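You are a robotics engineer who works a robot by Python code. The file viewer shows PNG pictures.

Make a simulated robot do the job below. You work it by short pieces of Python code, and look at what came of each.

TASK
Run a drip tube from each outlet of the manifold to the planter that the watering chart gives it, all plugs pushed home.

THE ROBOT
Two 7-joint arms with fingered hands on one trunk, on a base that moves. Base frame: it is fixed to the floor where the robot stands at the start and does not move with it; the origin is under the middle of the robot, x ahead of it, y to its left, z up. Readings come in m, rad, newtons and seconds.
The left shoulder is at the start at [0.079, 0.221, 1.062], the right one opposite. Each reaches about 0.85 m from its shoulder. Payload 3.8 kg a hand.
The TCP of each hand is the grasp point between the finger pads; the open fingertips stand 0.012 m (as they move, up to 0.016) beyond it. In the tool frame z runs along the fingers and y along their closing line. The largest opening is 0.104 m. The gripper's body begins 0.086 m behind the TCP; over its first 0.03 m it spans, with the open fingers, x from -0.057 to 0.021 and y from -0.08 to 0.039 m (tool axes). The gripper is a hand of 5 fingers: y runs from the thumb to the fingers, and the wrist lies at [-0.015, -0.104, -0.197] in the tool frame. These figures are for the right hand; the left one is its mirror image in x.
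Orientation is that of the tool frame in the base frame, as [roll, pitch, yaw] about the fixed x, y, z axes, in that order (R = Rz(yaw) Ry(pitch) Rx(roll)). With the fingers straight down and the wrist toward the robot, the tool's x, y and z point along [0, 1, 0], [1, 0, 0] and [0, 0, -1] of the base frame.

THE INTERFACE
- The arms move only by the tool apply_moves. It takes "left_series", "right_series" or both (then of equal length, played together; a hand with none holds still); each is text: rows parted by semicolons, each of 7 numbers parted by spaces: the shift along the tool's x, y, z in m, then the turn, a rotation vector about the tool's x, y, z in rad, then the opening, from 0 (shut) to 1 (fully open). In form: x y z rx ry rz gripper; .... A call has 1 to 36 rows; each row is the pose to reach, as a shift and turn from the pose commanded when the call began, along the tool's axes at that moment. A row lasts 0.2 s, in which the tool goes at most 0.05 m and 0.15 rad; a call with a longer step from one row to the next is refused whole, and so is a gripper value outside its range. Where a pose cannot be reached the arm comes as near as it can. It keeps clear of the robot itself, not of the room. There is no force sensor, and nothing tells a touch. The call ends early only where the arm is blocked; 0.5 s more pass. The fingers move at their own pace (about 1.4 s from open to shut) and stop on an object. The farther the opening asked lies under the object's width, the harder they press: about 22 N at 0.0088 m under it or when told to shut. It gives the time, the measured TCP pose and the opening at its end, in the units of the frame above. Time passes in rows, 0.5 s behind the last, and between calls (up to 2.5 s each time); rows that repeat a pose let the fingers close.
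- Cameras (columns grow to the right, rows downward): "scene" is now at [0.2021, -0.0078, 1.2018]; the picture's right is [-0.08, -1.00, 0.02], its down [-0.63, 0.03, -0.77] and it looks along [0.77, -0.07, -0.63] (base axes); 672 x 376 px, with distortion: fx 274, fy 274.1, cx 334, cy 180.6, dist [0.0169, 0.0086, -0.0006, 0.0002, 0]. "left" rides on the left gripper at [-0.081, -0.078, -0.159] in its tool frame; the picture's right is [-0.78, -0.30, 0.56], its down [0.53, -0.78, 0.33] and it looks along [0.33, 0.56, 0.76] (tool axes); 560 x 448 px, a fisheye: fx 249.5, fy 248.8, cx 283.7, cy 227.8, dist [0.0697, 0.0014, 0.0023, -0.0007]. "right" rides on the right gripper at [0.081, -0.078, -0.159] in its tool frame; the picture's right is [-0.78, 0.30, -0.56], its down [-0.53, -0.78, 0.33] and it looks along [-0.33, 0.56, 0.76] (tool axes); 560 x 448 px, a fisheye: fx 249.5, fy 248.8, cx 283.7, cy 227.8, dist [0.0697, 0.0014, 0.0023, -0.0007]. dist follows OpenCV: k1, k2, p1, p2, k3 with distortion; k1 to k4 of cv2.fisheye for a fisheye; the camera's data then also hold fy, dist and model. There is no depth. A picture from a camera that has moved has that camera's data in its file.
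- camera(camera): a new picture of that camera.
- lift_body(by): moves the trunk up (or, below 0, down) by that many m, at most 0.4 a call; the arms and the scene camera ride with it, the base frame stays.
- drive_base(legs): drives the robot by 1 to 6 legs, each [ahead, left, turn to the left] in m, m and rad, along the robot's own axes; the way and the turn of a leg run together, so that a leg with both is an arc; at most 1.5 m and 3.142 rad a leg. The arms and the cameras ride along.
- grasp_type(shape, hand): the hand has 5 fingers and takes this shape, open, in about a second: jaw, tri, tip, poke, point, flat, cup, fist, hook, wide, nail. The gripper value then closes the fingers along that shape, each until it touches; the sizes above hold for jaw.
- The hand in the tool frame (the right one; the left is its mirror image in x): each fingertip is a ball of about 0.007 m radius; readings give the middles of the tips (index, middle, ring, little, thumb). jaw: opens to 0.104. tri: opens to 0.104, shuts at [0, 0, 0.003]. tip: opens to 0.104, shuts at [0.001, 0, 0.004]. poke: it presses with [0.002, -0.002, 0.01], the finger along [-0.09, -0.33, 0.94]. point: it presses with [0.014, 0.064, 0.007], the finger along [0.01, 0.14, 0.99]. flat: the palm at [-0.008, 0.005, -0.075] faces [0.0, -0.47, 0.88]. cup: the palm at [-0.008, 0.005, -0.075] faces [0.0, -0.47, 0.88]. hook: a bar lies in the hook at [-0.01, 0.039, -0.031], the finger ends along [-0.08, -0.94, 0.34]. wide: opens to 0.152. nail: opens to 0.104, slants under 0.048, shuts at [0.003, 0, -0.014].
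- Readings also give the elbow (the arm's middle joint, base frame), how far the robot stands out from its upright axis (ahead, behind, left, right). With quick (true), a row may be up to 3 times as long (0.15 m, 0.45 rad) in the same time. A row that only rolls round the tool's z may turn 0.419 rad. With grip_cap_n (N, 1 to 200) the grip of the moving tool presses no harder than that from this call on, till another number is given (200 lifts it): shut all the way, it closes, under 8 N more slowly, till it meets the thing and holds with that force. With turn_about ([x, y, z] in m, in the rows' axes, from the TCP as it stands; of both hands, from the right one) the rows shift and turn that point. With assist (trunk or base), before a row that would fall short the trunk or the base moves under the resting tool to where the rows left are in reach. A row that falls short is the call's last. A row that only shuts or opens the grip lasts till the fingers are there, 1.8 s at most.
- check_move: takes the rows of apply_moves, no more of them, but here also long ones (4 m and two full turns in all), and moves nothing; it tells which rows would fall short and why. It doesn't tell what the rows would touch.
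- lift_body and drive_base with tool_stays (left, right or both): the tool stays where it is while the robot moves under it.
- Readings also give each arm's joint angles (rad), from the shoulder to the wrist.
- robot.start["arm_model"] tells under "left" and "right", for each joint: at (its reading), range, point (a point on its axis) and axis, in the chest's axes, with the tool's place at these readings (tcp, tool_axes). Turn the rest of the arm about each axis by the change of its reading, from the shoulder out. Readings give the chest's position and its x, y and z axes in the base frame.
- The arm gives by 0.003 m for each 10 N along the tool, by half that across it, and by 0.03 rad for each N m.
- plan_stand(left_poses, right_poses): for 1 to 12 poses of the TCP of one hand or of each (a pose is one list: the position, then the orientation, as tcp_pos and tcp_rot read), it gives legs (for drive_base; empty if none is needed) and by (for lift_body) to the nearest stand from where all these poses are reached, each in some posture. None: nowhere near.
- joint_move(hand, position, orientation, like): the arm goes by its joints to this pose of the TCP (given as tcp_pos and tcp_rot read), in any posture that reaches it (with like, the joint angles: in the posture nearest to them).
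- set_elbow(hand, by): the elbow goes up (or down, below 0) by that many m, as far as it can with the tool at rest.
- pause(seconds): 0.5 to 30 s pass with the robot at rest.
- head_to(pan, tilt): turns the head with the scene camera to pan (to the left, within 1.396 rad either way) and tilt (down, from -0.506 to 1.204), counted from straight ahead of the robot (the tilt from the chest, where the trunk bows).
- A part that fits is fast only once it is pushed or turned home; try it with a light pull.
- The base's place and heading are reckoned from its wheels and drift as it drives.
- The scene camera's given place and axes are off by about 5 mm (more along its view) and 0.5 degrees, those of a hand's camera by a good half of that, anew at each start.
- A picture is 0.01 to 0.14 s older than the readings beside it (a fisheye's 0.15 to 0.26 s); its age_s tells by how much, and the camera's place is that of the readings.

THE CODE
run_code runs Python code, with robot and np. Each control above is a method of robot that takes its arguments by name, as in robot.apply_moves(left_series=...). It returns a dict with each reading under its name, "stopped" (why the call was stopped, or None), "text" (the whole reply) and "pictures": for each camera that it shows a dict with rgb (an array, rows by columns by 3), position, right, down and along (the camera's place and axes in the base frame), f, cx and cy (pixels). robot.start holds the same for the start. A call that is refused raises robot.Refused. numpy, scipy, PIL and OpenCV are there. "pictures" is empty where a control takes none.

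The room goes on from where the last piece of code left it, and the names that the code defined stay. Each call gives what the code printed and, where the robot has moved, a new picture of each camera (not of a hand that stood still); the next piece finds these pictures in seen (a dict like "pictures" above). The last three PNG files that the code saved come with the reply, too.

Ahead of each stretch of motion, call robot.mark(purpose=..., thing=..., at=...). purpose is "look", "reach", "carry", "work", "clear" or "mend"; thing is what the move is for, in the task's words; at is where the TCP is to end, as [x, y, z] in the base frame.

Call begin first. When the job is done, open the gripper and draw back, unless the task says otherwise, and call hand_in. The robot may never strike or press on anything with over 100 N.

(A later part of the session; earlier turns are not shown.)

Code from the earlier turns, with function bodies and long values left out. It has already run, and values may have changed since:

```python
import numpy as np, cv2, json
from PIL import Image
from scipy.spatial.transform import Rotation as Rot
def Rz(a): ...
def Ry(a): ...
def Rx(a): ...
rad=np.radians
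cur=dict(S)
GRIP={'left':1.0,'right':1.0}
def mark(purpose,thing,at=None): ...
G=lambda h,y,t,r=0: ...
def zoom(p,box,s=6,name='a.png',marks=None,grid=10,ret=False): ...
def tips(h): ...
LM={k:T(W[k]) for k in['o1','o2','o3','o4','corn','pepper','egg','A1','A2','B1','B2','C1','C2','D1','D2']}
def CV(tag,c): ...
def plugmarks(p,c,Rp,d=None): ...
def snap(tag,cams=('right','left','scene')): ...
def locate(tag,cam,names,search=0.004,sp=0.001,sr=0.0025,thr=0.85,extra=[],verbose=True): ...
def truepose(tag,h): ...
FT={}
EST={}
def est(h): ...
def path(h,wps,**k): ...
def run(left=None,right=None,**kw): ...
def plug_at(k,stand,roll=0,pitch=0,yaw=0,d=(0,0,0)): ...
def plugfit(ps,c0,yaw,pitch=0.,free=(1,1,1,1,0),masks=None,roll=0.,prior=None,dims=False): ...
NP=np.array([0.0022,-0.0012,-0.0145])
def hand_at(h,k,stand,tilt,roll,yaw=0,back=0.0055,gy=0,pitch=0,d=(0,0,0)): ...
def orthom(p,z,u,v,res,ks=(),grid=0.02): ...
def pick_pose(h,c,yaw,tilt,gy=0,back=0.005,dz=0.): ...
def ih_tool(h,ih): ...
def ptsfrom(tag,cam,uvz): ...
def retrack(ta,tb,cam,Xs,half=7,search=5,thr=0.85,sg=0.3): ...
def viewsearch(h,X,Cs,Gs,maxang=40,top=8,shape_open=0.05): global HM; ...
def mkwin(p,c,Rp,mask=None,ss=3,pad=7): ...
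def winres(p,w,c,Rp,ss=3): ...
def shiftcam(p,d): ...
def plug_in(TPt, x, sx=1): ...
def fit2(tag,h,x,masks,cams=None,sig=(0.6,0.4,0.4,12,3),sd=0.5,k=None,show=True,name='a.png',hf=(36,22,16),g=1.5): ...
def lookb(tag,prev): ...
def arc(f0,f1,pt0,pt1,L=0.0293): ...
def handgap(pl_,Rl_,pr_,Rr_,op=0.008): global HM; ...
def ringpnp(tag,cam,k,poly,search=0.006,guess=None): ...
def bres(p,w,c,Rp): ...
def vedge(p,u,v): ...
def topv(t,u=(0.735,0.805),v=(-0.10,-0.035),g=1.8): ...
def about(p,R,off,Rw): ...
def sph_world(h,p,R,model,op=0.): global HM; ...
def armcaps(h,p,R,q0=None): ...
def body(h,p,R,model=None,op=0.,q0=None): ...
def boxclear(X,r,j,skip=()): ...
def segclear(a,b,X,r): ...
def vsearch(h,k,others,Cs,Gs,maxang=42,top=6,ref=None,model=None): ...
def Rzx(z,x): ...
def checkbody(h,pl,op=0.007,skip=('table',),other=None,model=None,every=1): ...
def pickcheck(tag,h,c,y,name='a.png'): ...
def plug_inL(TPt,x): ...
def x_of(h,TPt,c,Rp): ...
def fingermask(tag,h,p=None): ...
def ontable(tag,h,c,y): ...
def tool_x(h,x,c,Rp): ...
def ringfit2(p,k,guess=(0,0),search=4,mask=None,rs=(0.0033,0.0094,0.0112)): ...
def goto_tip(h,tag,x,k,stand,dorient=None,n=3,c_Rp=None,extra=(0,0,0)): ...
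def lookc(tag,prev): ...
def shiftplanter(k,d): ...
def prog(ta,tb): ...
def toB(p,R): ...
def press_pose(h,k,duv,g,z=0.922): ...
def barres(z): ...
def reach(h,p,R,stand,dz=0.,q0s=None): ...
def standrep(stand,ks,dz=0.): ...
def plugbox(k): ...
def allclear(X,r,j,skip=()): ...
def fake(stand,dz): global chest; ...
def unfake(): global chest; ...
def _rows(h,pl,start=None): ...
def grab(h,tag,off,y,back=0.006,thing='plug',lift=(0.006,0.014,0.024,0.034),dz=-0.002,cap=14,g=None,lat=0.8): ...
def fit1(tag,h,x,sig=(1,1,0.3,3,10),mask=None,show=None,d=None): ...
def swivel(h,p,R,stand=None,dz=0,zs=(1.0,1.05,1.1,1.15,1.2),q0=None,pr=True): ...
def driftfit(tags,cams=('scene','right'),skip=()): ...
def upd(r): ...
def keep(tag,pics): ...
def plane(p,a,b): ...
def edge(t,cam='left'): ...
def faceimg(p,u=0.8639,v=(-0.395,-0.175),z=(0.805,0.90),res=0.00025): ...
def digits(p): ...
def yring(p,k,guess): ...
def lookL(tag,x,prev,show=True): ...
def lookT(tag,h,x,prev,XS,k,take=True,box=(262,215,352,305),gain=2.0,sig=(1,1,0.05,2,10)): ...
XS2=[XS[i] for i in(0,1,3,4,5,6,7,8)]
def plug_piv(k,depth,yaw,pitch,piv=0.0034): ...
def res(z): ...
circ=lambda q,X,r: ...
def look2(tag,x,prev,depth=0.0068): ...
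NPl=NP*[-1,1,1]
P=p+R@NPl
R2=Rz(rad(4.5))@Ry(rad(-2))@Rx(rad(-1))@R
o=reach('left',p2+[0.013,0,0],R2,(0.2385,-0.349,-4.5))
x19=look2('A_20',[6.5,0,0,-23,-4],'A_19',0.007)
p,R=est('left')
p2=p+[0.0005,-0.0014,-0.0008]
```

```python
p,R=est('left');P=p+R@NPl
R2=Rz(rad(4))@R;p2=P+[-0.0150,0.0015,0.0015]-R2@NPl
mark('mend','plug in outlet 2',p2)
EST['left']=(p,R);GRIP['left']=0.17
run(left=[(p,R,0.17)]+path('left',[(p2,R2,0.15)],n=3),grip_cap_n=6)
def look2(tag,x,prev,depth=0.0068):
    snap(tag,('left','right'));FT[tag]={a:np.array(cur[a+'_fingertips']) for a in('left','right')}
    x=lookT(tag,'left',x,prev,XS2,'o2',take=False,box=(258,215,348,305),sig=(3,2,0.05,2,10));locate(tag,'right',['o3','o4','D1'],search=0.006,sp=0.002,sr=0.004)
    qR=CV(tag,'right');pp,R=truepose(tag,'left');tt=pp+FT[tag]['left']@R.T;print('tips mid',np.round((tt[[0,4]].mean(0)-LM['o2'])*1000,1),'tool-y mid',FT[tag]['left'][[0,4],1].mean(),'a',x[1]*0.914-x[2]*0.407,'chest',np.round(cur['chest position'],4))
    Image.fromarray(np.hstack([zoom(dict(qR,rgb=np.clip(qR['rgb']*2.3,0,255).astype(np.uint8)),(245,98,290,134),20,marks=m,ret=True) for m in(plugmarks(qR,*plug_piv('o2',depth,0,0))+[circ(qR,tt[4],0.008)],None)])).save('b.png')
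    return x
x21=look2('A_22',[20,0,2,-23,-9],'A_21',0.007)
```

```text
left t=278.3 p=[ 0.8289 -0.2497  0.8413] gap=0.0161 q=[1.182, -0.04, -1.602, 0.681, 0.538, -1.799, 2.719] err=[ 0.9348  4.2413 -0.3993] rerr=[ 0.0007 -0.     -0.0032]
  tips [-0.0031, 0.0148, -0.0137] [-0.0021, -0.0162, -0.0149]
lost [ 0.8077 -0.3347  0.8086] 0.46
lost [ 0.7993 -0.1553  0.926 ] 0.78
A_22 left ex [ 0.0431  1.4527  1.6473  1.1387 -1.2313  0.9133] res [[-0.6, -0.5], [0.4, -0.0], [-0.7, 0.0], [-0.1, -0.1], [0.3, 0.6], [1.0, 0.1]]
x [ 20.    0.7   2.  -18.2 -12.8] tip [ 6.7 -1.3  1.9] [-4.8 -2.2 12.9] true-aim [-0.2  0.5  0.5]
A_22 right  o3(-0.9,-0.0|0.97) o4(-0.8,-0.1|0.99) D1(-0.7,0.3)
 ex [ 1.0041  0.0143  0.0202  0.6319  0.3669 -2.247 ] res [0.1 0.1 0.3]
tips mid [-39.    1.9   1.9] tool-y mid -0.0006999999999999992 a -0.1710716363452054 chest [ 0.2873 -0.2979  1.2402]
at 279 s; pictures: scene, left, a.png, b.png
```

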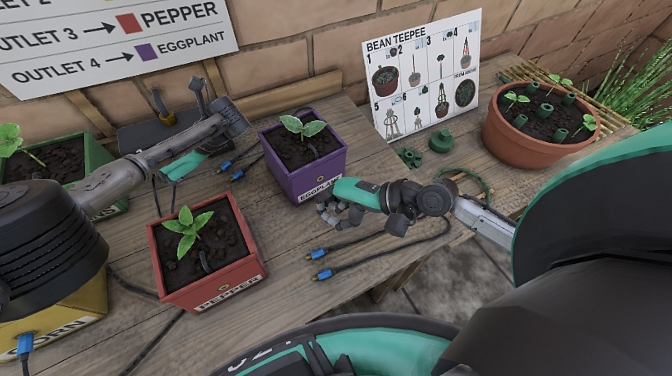

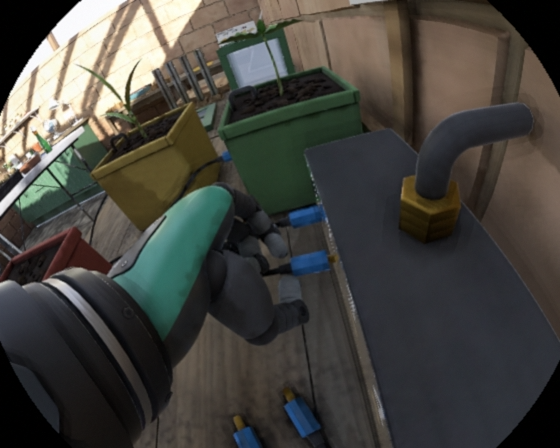

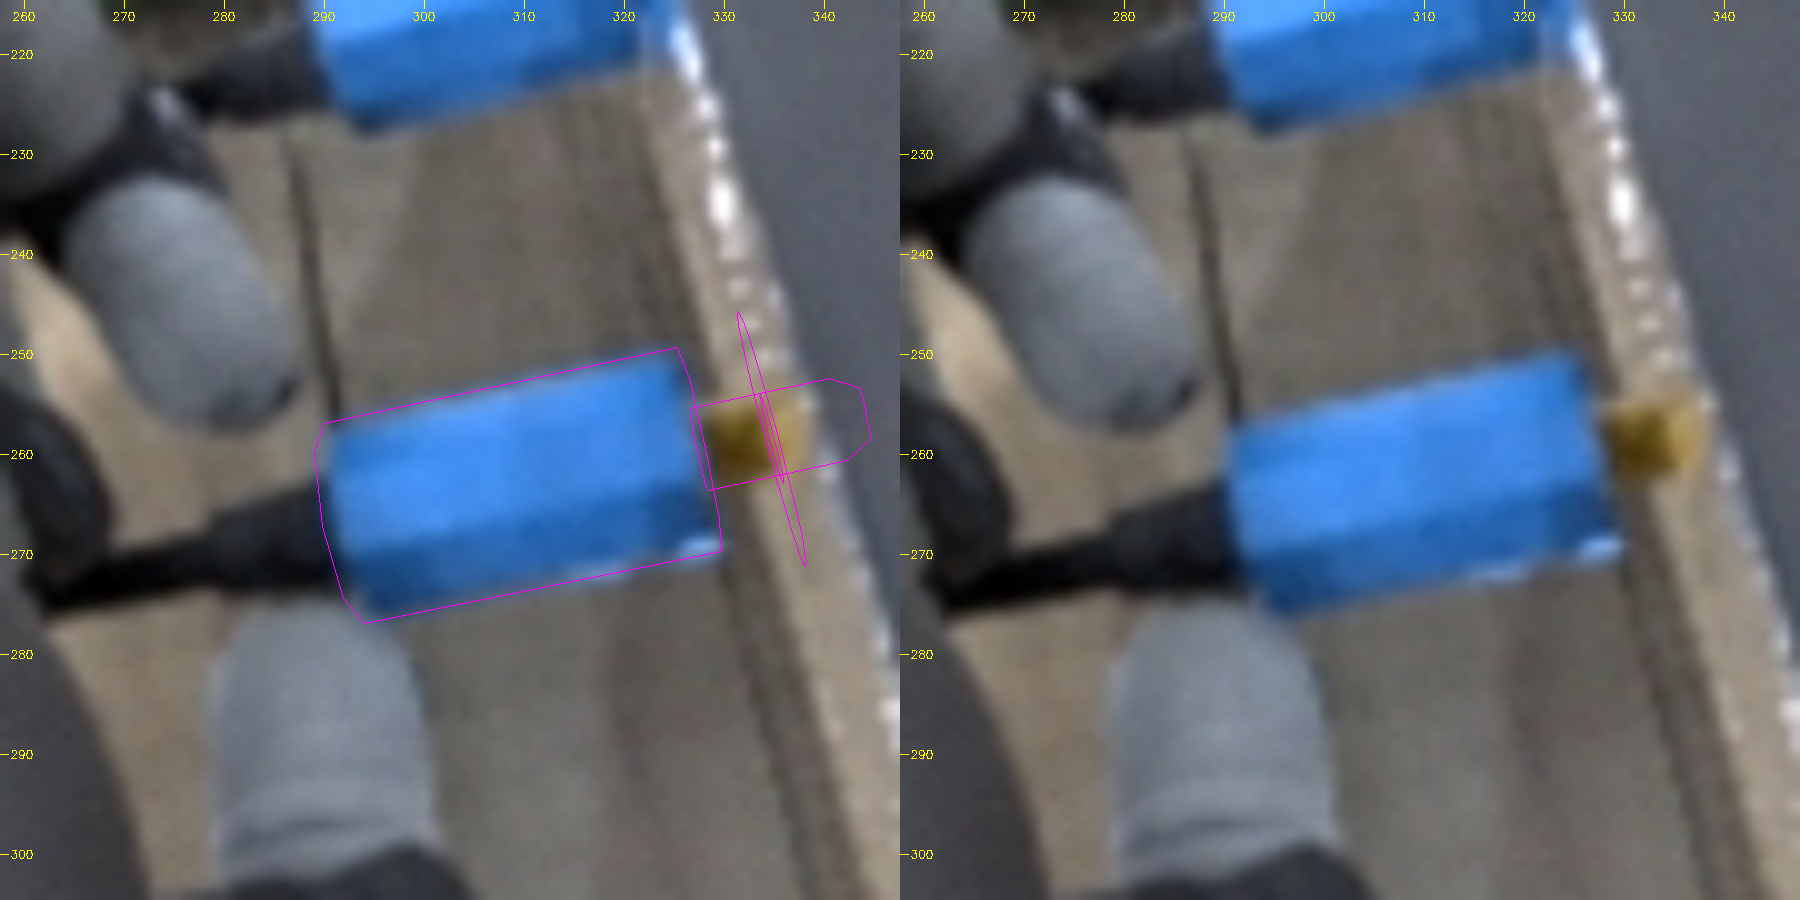

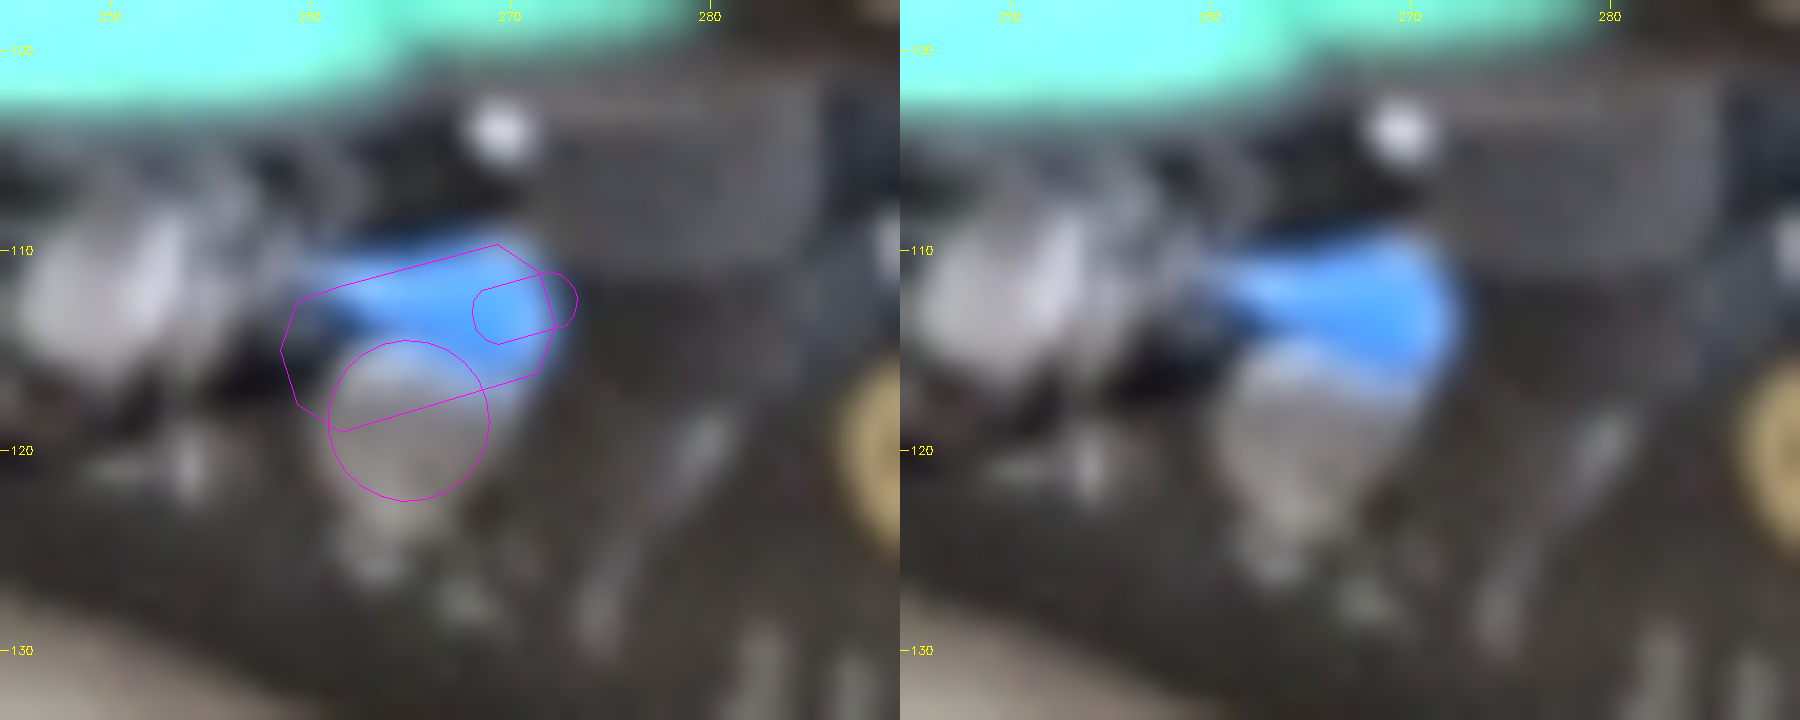

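```python
p,R=est('left');p2=p+[-0.0015,0,0.0002];p3=p2+[0.0015,-0.0016,0]
mark('mend','plug in outlet 2',p3)
run(left=[(p2,R,0.15),(p2,R,0),(p2,R,0),(p3,R,0),(p3,R,0)],grip_cap_n=12)
x22=look2('A_23',x21,'A_22',0.007)
```

```text
left t=281.8 p=[ 0.8273 -0.2511  0.8408] gap=0.0022 q=[1.178, -0.056, -1.599, 0.653, 0.538, -1.798, 2.719] err=[-0.6434  4.5148 -1.0993] rerr=[0.0052 0.0013 0.0067]
  tips [-0.0055, 0.0059, -0.0132] [-0.0023, -0.0107, -0.0161]
lost [ 0.8077 -0.3347  0.8086] 0.59
A_23 left ex [ 1.629  -2.0007  3.1613  0.76    2.7876 -2.3427] res [[0.5, 0.3], [0.0, -0.4], [-0.1, 0.0], [-0.2, 0.0], [0.0, 0.3], [-0.0, 0.2], [-0.1, -0.4]]
x [ 20.9   1.7   2.  -15.4 -13.1] tip [ 6.4 -2.   3.4] [-5.1 -4.6 13.7] true-aim [-1.4  0.7 -0.4]
A_23 right  o3(-0.2,0.4|0.97) o4(-0.1,0.3|0.99) D1(0.1,0.7)
 ex [ 0.292   0.4519  0.3236  1.6814  0.3177 -0.9547] res [0.1 0.1 0.2]
tips mid [-38.9  -1.2   1.7] tool-y mid -0.0024 a 0.7623303322622187 chest [ 0.2854 -0.2973  1.2401]
at 283 s; pictures: scene, left, a.png, b.png
```

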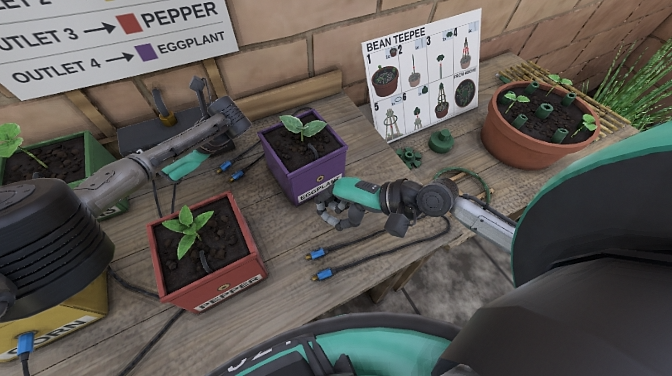

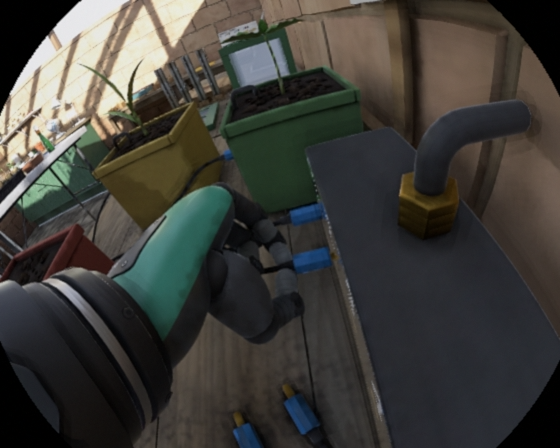

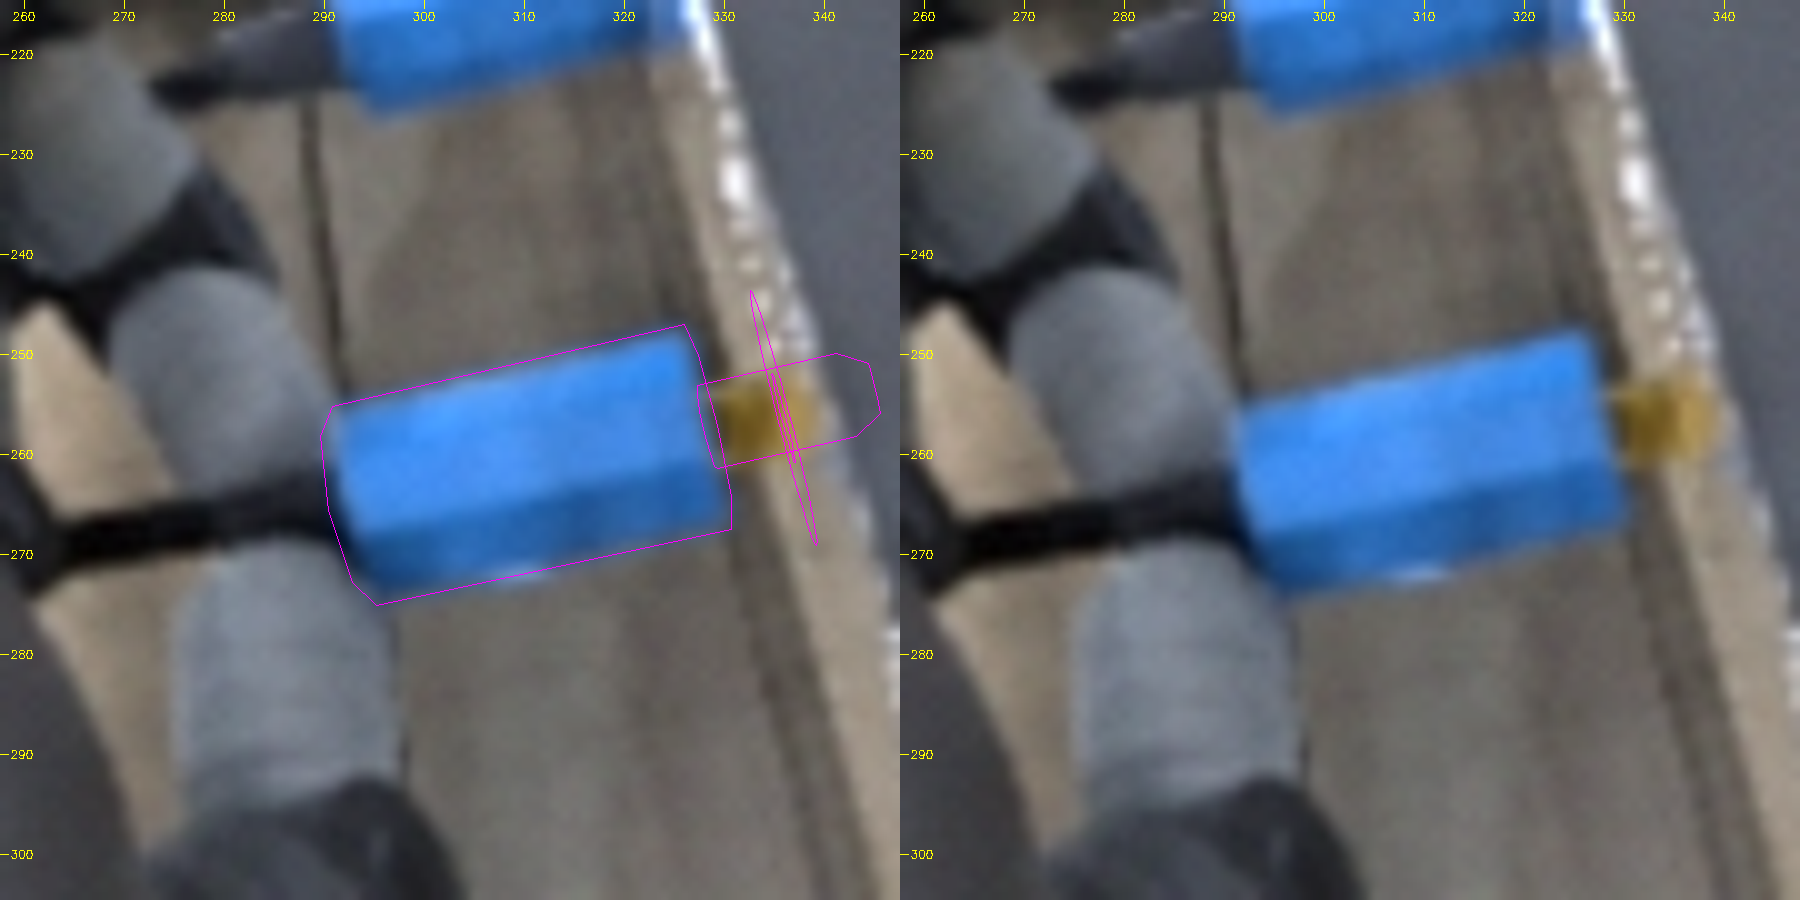

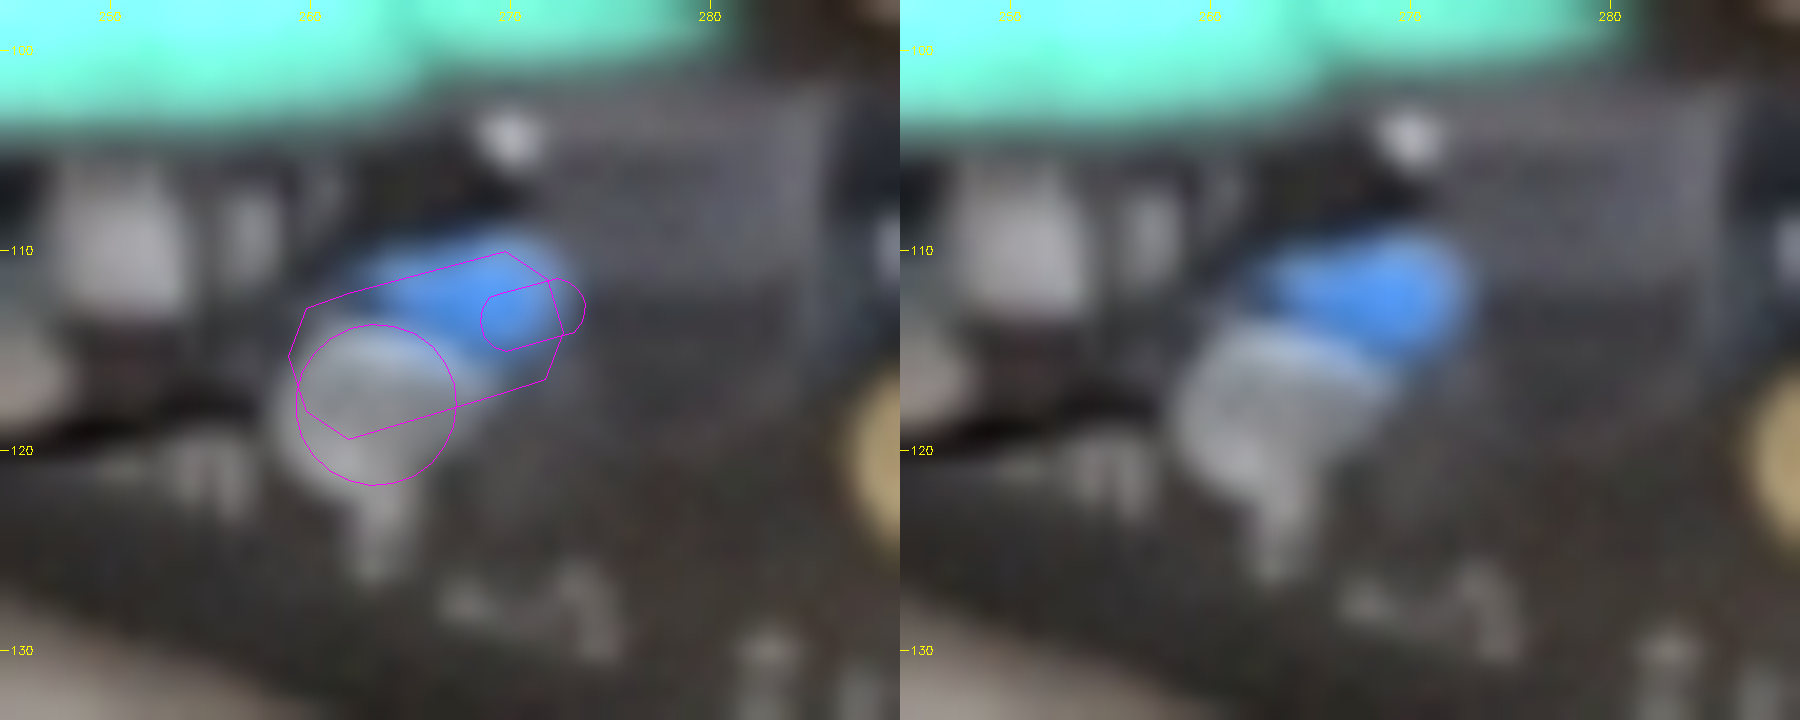

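```python
p,R=est('left')
pl=[(p+[s,-0.0008*w,0],R,0) for s,w in((0.0015,0.7),(0.0035,1),(0.0055,1),(0.007,1))]
mark('work','plug into outlet 2',pl[-1][0])
run(left=pl,grip_cap_n=22)
x23=look2('A_24',x22,'A_23',0.007)
```

```text
left t=284.0 p=[ 0.8308 -0.2523  0.8416] gap=0.0014 q=[1.182, -0.089, -1.599, 0.59, 0.534, -1.773, 2.697] err=[-4.1226  4.0286 -0.2993] rerr=[ 0.0052  0.0023 -0.0013]
  tips [-0.0049, 0.0056, -0.0139] [-0.0016, -0.0101, -0.0159]
A_24 left ex [-0.3835 -0.6641  1.3486  3.6576  5.7422  5.0954] res [[-0.1, 0.2], [-0.3, 0.1], [1.7, -0.4], [1.2, 0.6], [-0.5, -0.2], [-0.1, -0.7], [-0.5, -0.0], [-0.5, 0.2]]
x [ 21.2   2.4   2.  -15.8 -11.5] tip [10.5 -2.2  4. ] [-3.5 -4.1 13.6] true-aim [-4.8 -0.6  0.3]
A_24 right  o3(-1.2,0.2|0.96) o4(-1.2,-0.0|0.99) D1(-0.7,0.5)
 ex [ 0.8499 -0.189   0.2936  1.6688  0.3971 -3.3923] res [0.1 0.1 0.3]
tips mid [-35.9  -3.2   2.4] tool-y mid -0.00225 a 1.4063427009302294 chest [ 0.2846 -0.298   1.2404]
at 285 s; pictures: scene, left, a.png, b.png
```

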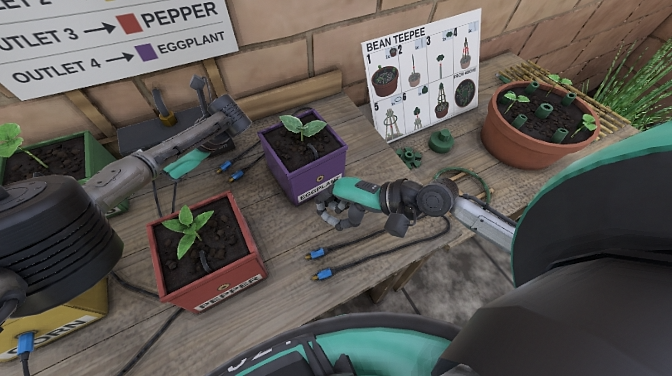

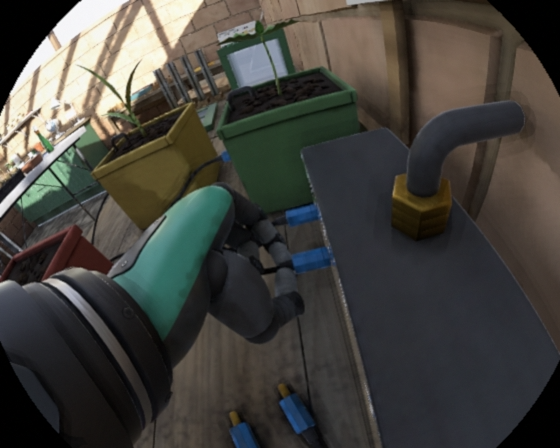

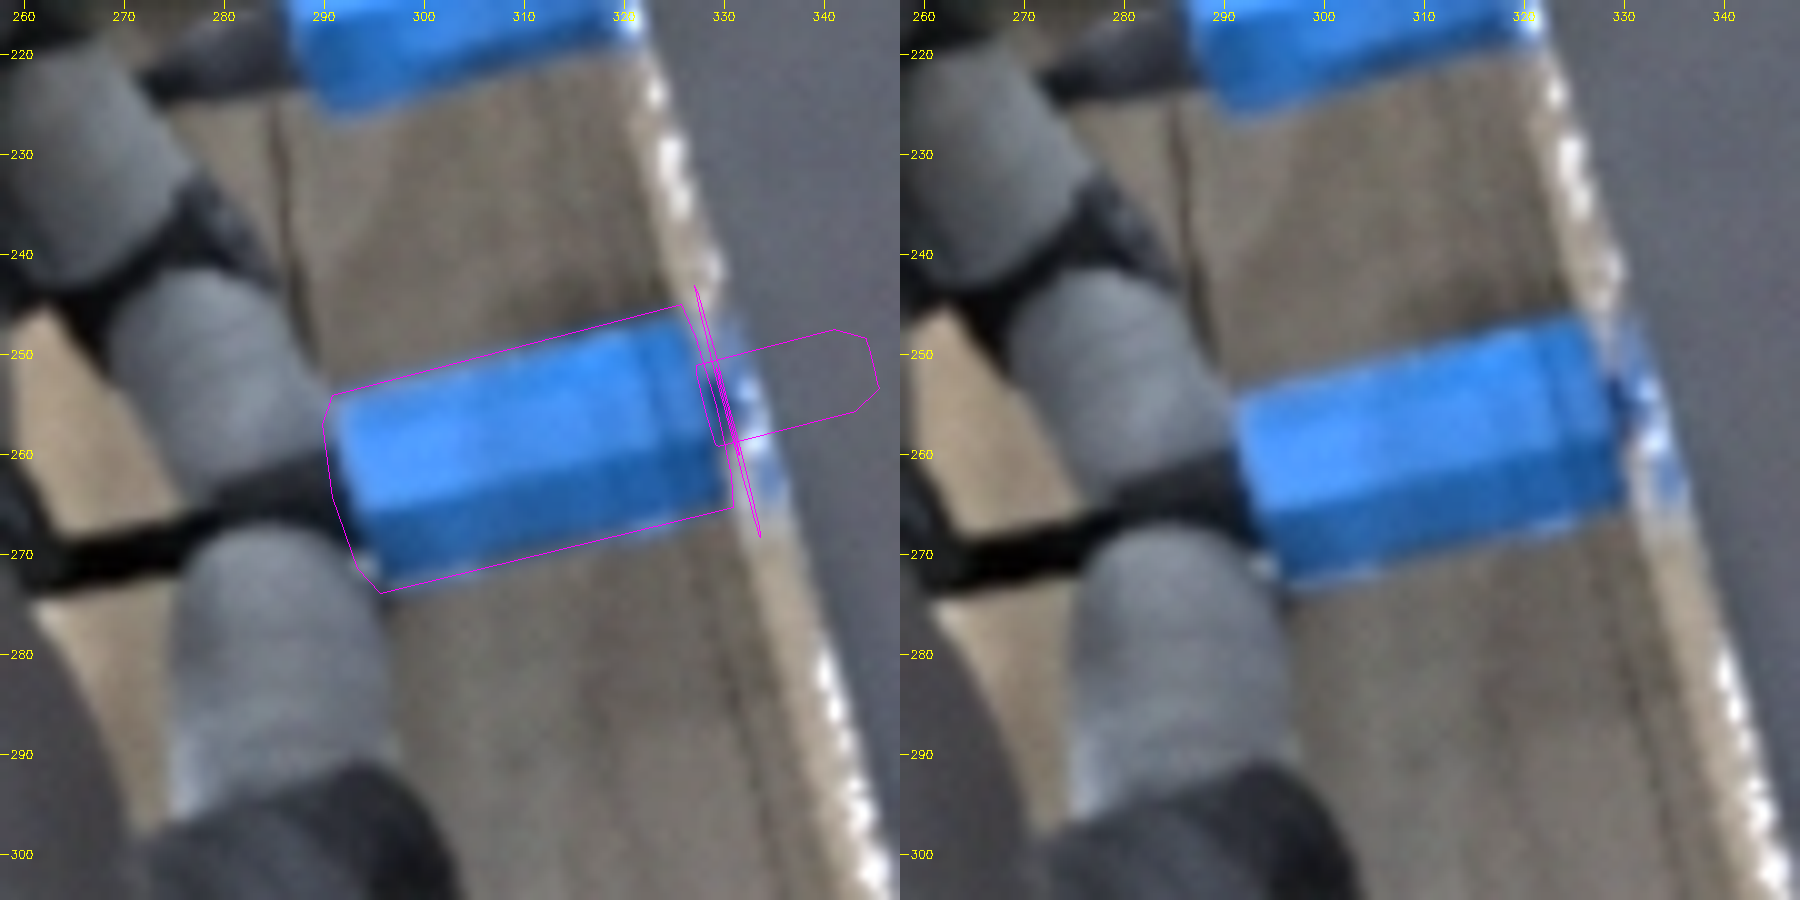

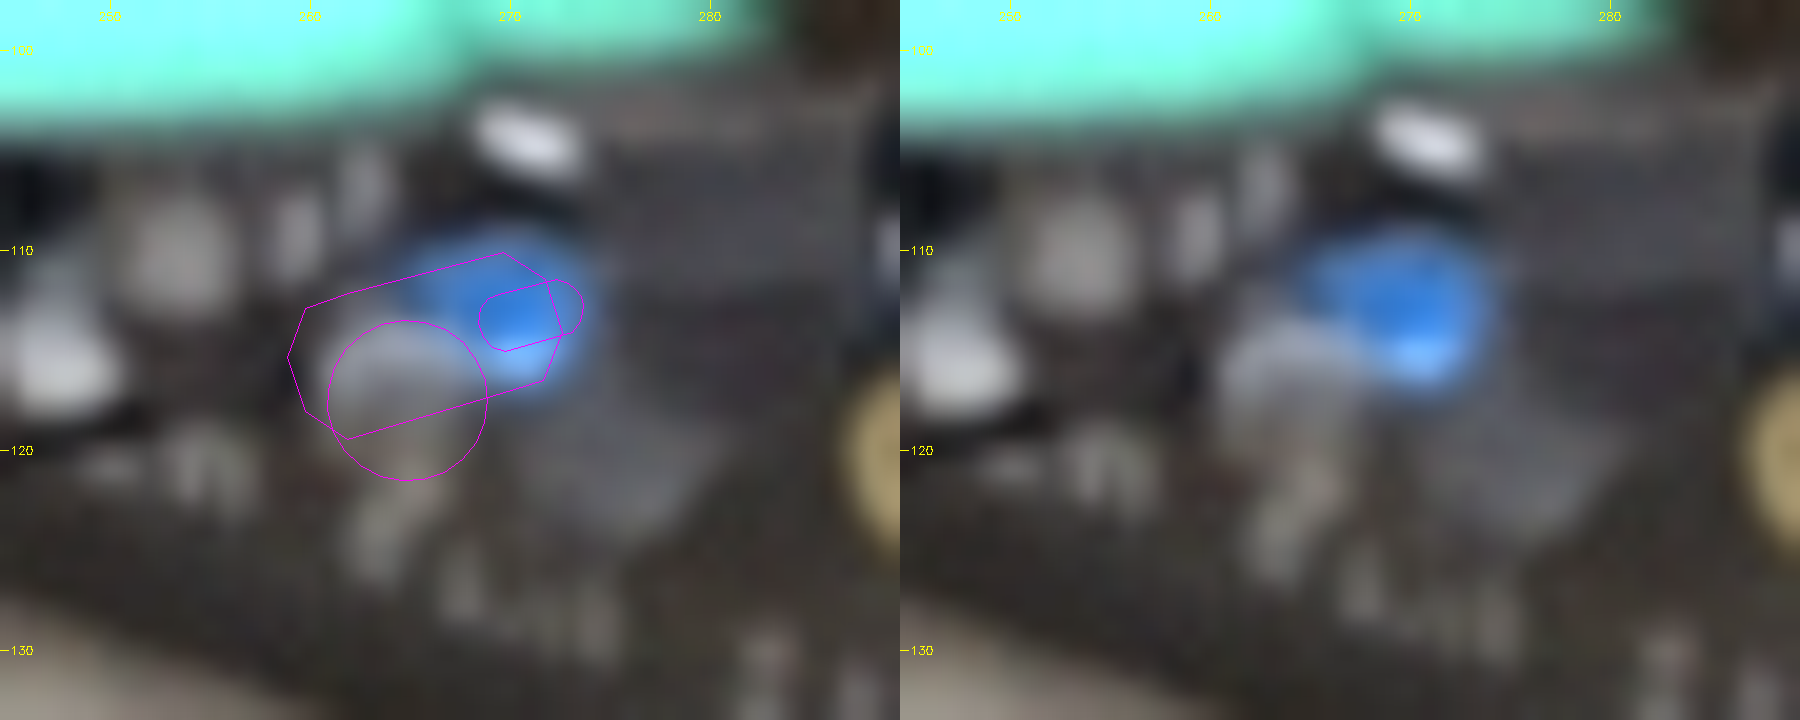

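```python
p,R=est('left')
pl=[(p+[s,0.0006,0],R,0) for s in(0.0015,0.003)]
mark('work','plug into outlet 2',pl[-1][0])
run(left=pl,grip_cap_n=22)
x24=look2('A_25',x23,'A_24',0.012)
```

```text
left t=286.0 p=[ 0.834  -0.2525  0.8418] gap=0.0018 q=[1.182, -0.103, -1.599, 0.56, 0.532, -1.758, 2.686] err=[-3.9046  3.2186 -0.0993] rerr=[ 0.0052  0.0023 -0.0013]
  tips [-0.0049, 0.0056, -0.0139] [-0.0007, -0.0099, -0.0155]
A_25 left ex [-0.1728  0.1599  1.3564  2.7189  2.4093  3.8824] res [[-0.6, -3.0], [-0.1, 0.3], [0.3, 0.1], [0.2, -0.0], [0.2, -0.2], [-0.2, -0.1], [0.0, 0.3], [-0.2, 0.3]]
x [ 21.1   2.6   2.  -12.3 -14.7] tip [12.  -4.3  6.4] [-7.6 -6.8 14.8] true-aim [-6.  -0.3  0.5]
A_25 right  o3(0.2,0.1|0.94) o4(0.2,-0.2|0.99) D1(0.6,0.1)
 ex [-0.3542  0.2683 -0.0968  1.9281  1.4343 -0.8321] res [0.1 0.1 0.3]
tips mid [-34.4  -2.3   2.2] tool-y mid -0.0021500000000000004 a 1.5833636034102667 chest [ 0.2843 -0.2992  1.2397]
at 287 s; pictures: scene, a.png, b.png
```

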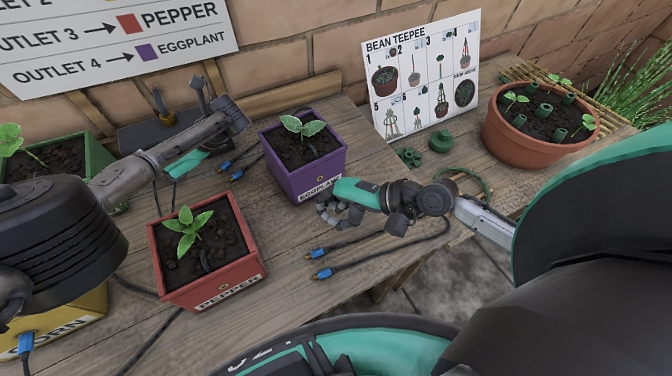

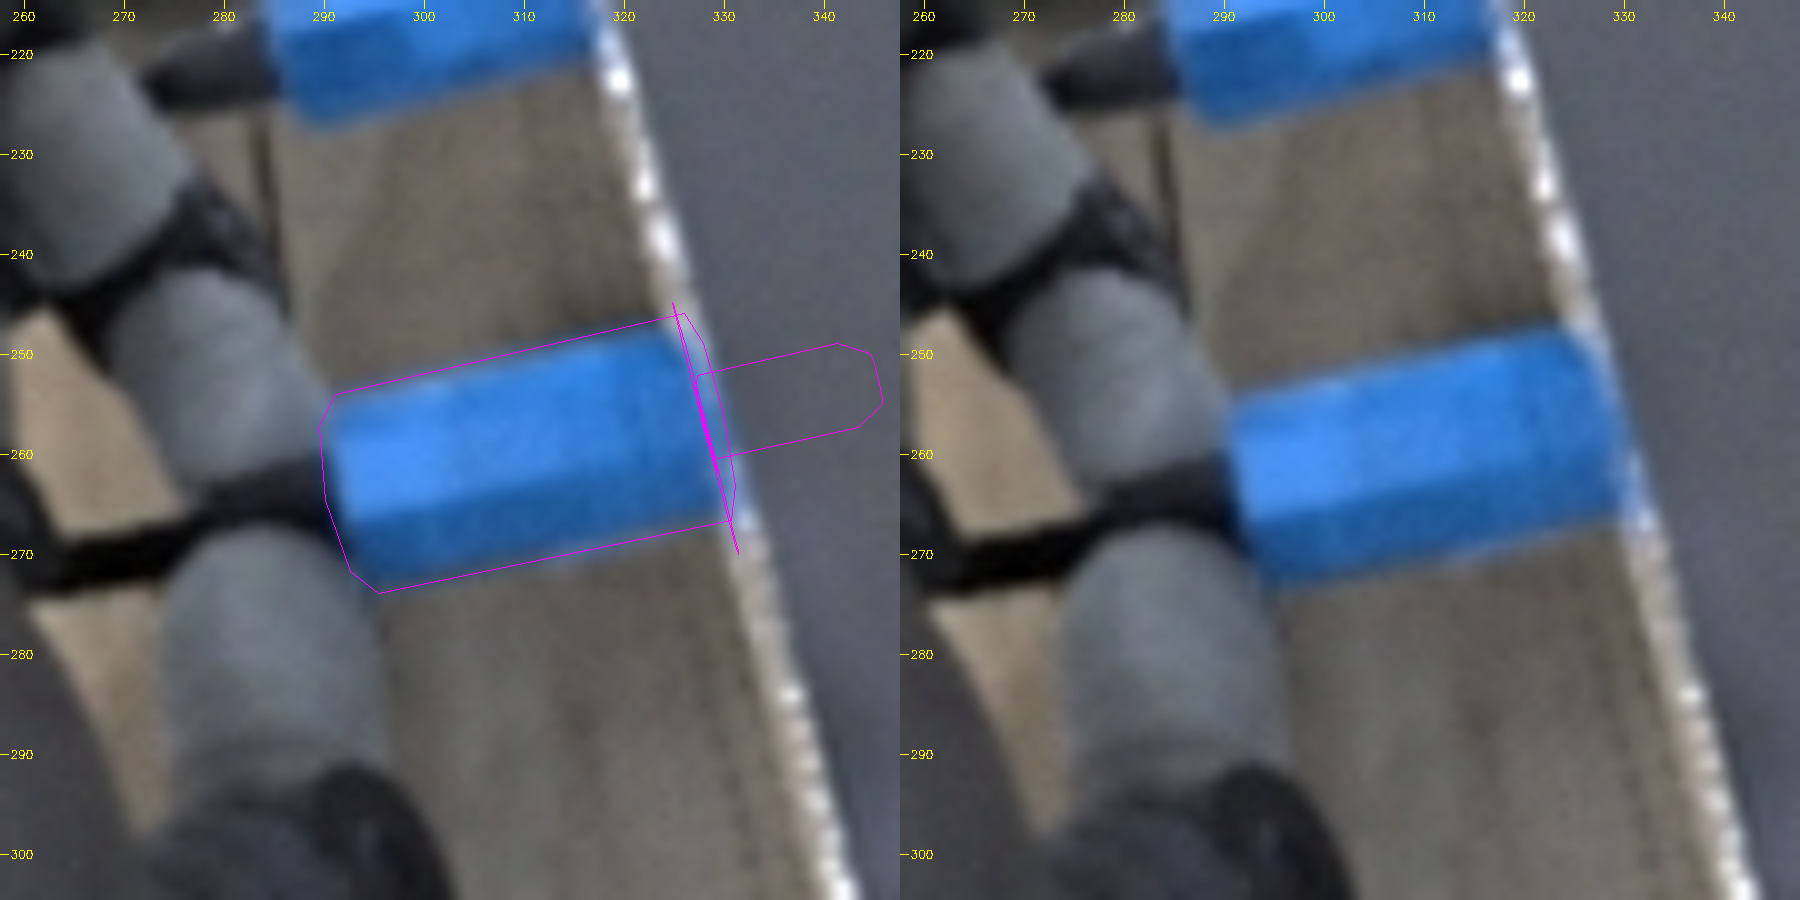

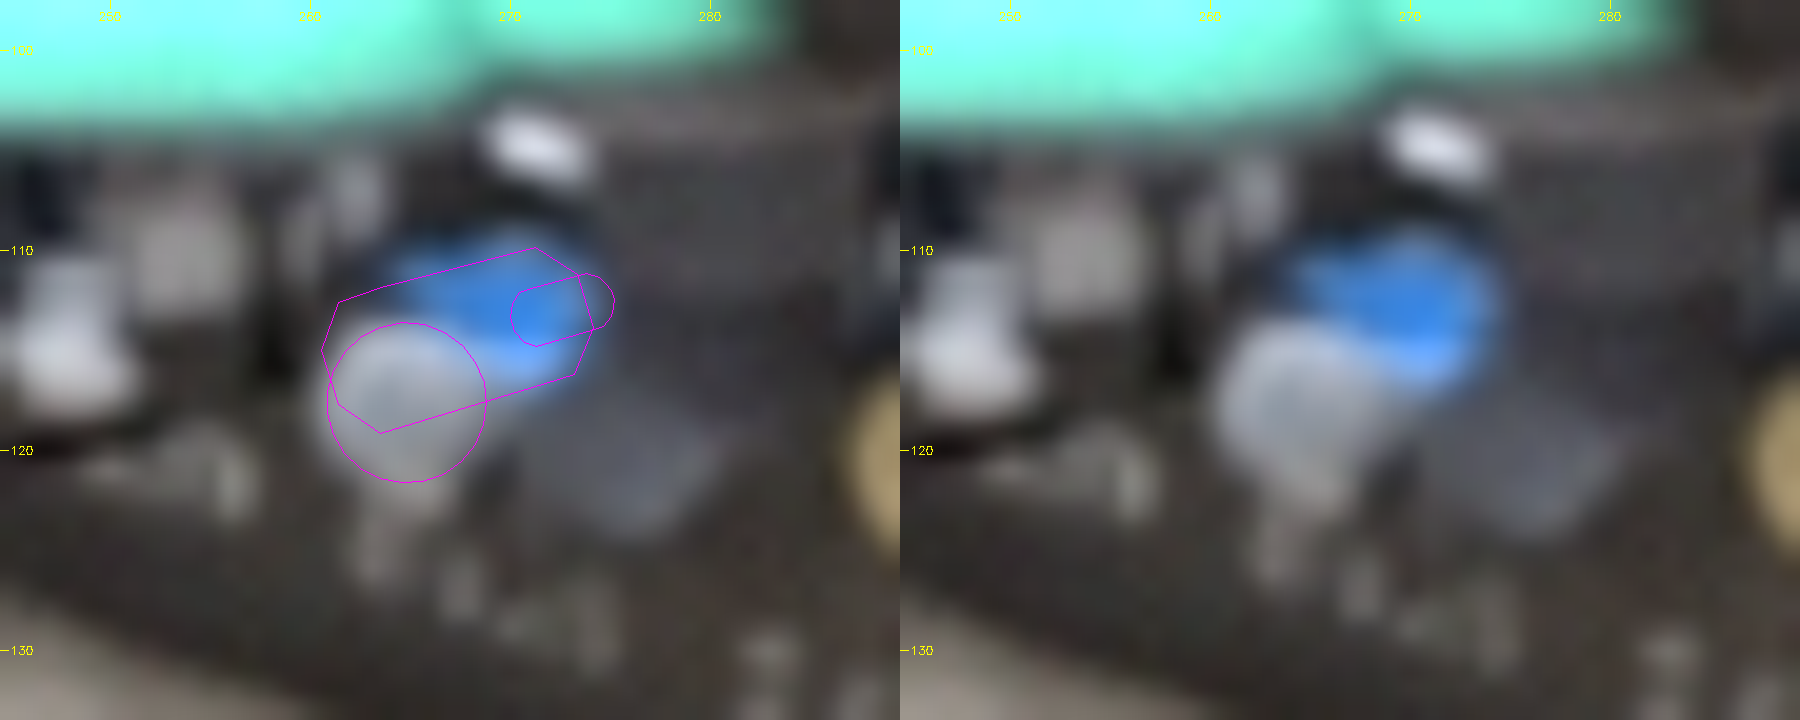

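```python
p,R=est('left')
mark('work','plug in outlet 2 (light pull)',p+[-0.012,0,0])
run(left=[(p+[-0.003,0.0005,0],R,0),(p+[-0.006,0.001,0],R,0),(p+[-0.009,0.001,0],R,0),(p+[-0.012,0.001,0],R,0)],grip_cap_n=4)
x25=look2('A_26',x24+[6,0,0,0,0],'A_23',0.012)
for ts in([('r5','left'),('r5','right'),('r6','left'),('s1','right'),('A_22','left')],):
    ps=[CV(*t) for t in ts];c0=plug_at('o1',-0.012)[0]
    f=plugfit(ps,c0,0.,free=(1,1,1,1,1));print('o1 plug',(f[0]-c0)*1000,np.degrees([f[1],f[2]]),f[-1])
```

```text
left t=288.4 p=[ 0.8308 -0.2509  0.8407] gap=0.0002 q=[1.178, -0.047, -1.592, 0.668, 0.527, -1.803, 2.716] err=[ 4.8465  3.86   -1.1993] rerr=[0.0042 0.0022 0.0003]
  tips [-0.0034, 0.0049, -0.0133] [-0.002, -0.0122, -0.0151]
A_26 left ex [ 0.7636  0.5557  1.6918  0.231  -0.302   4.4251] res [[-0.4, -0.0], [0.1, 0.3], [0.1, -0.1], [0.2, -0.0], [-0.1, 0.2], [0.1, -0.2], [-0.1, -0.1], [-0.1, 0.1]]
x [ 25.6   1.5   2.   -7.3 -17.4] tip [11.7 -7.3 10. ] [-11.7 -10.9  16.7] true-aim [2.4 0.8 0.2]
A_26 right  o3(-0.6,0.0|0.97) o4(-0.6,-0.1|0.99) D1(0.1,0.3)
 ex [ 0.3113  0.1232  0.0709  1.7221  1.1196 -2.4797] res [0.1 0.1 0.5]
tips mid [-37.9  -1.5   1.1] tool-y mid -0.0036500000000000005 a 0.5282359447634704 chest [ 0.2883 -0.2977  1.2395]
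o1 plug [0.4881 0.3708 0.554 ] [0.1872 5.147 ] 0.9864759099460649
at 289 s; pictures: scene, left, a.png, b.png
```

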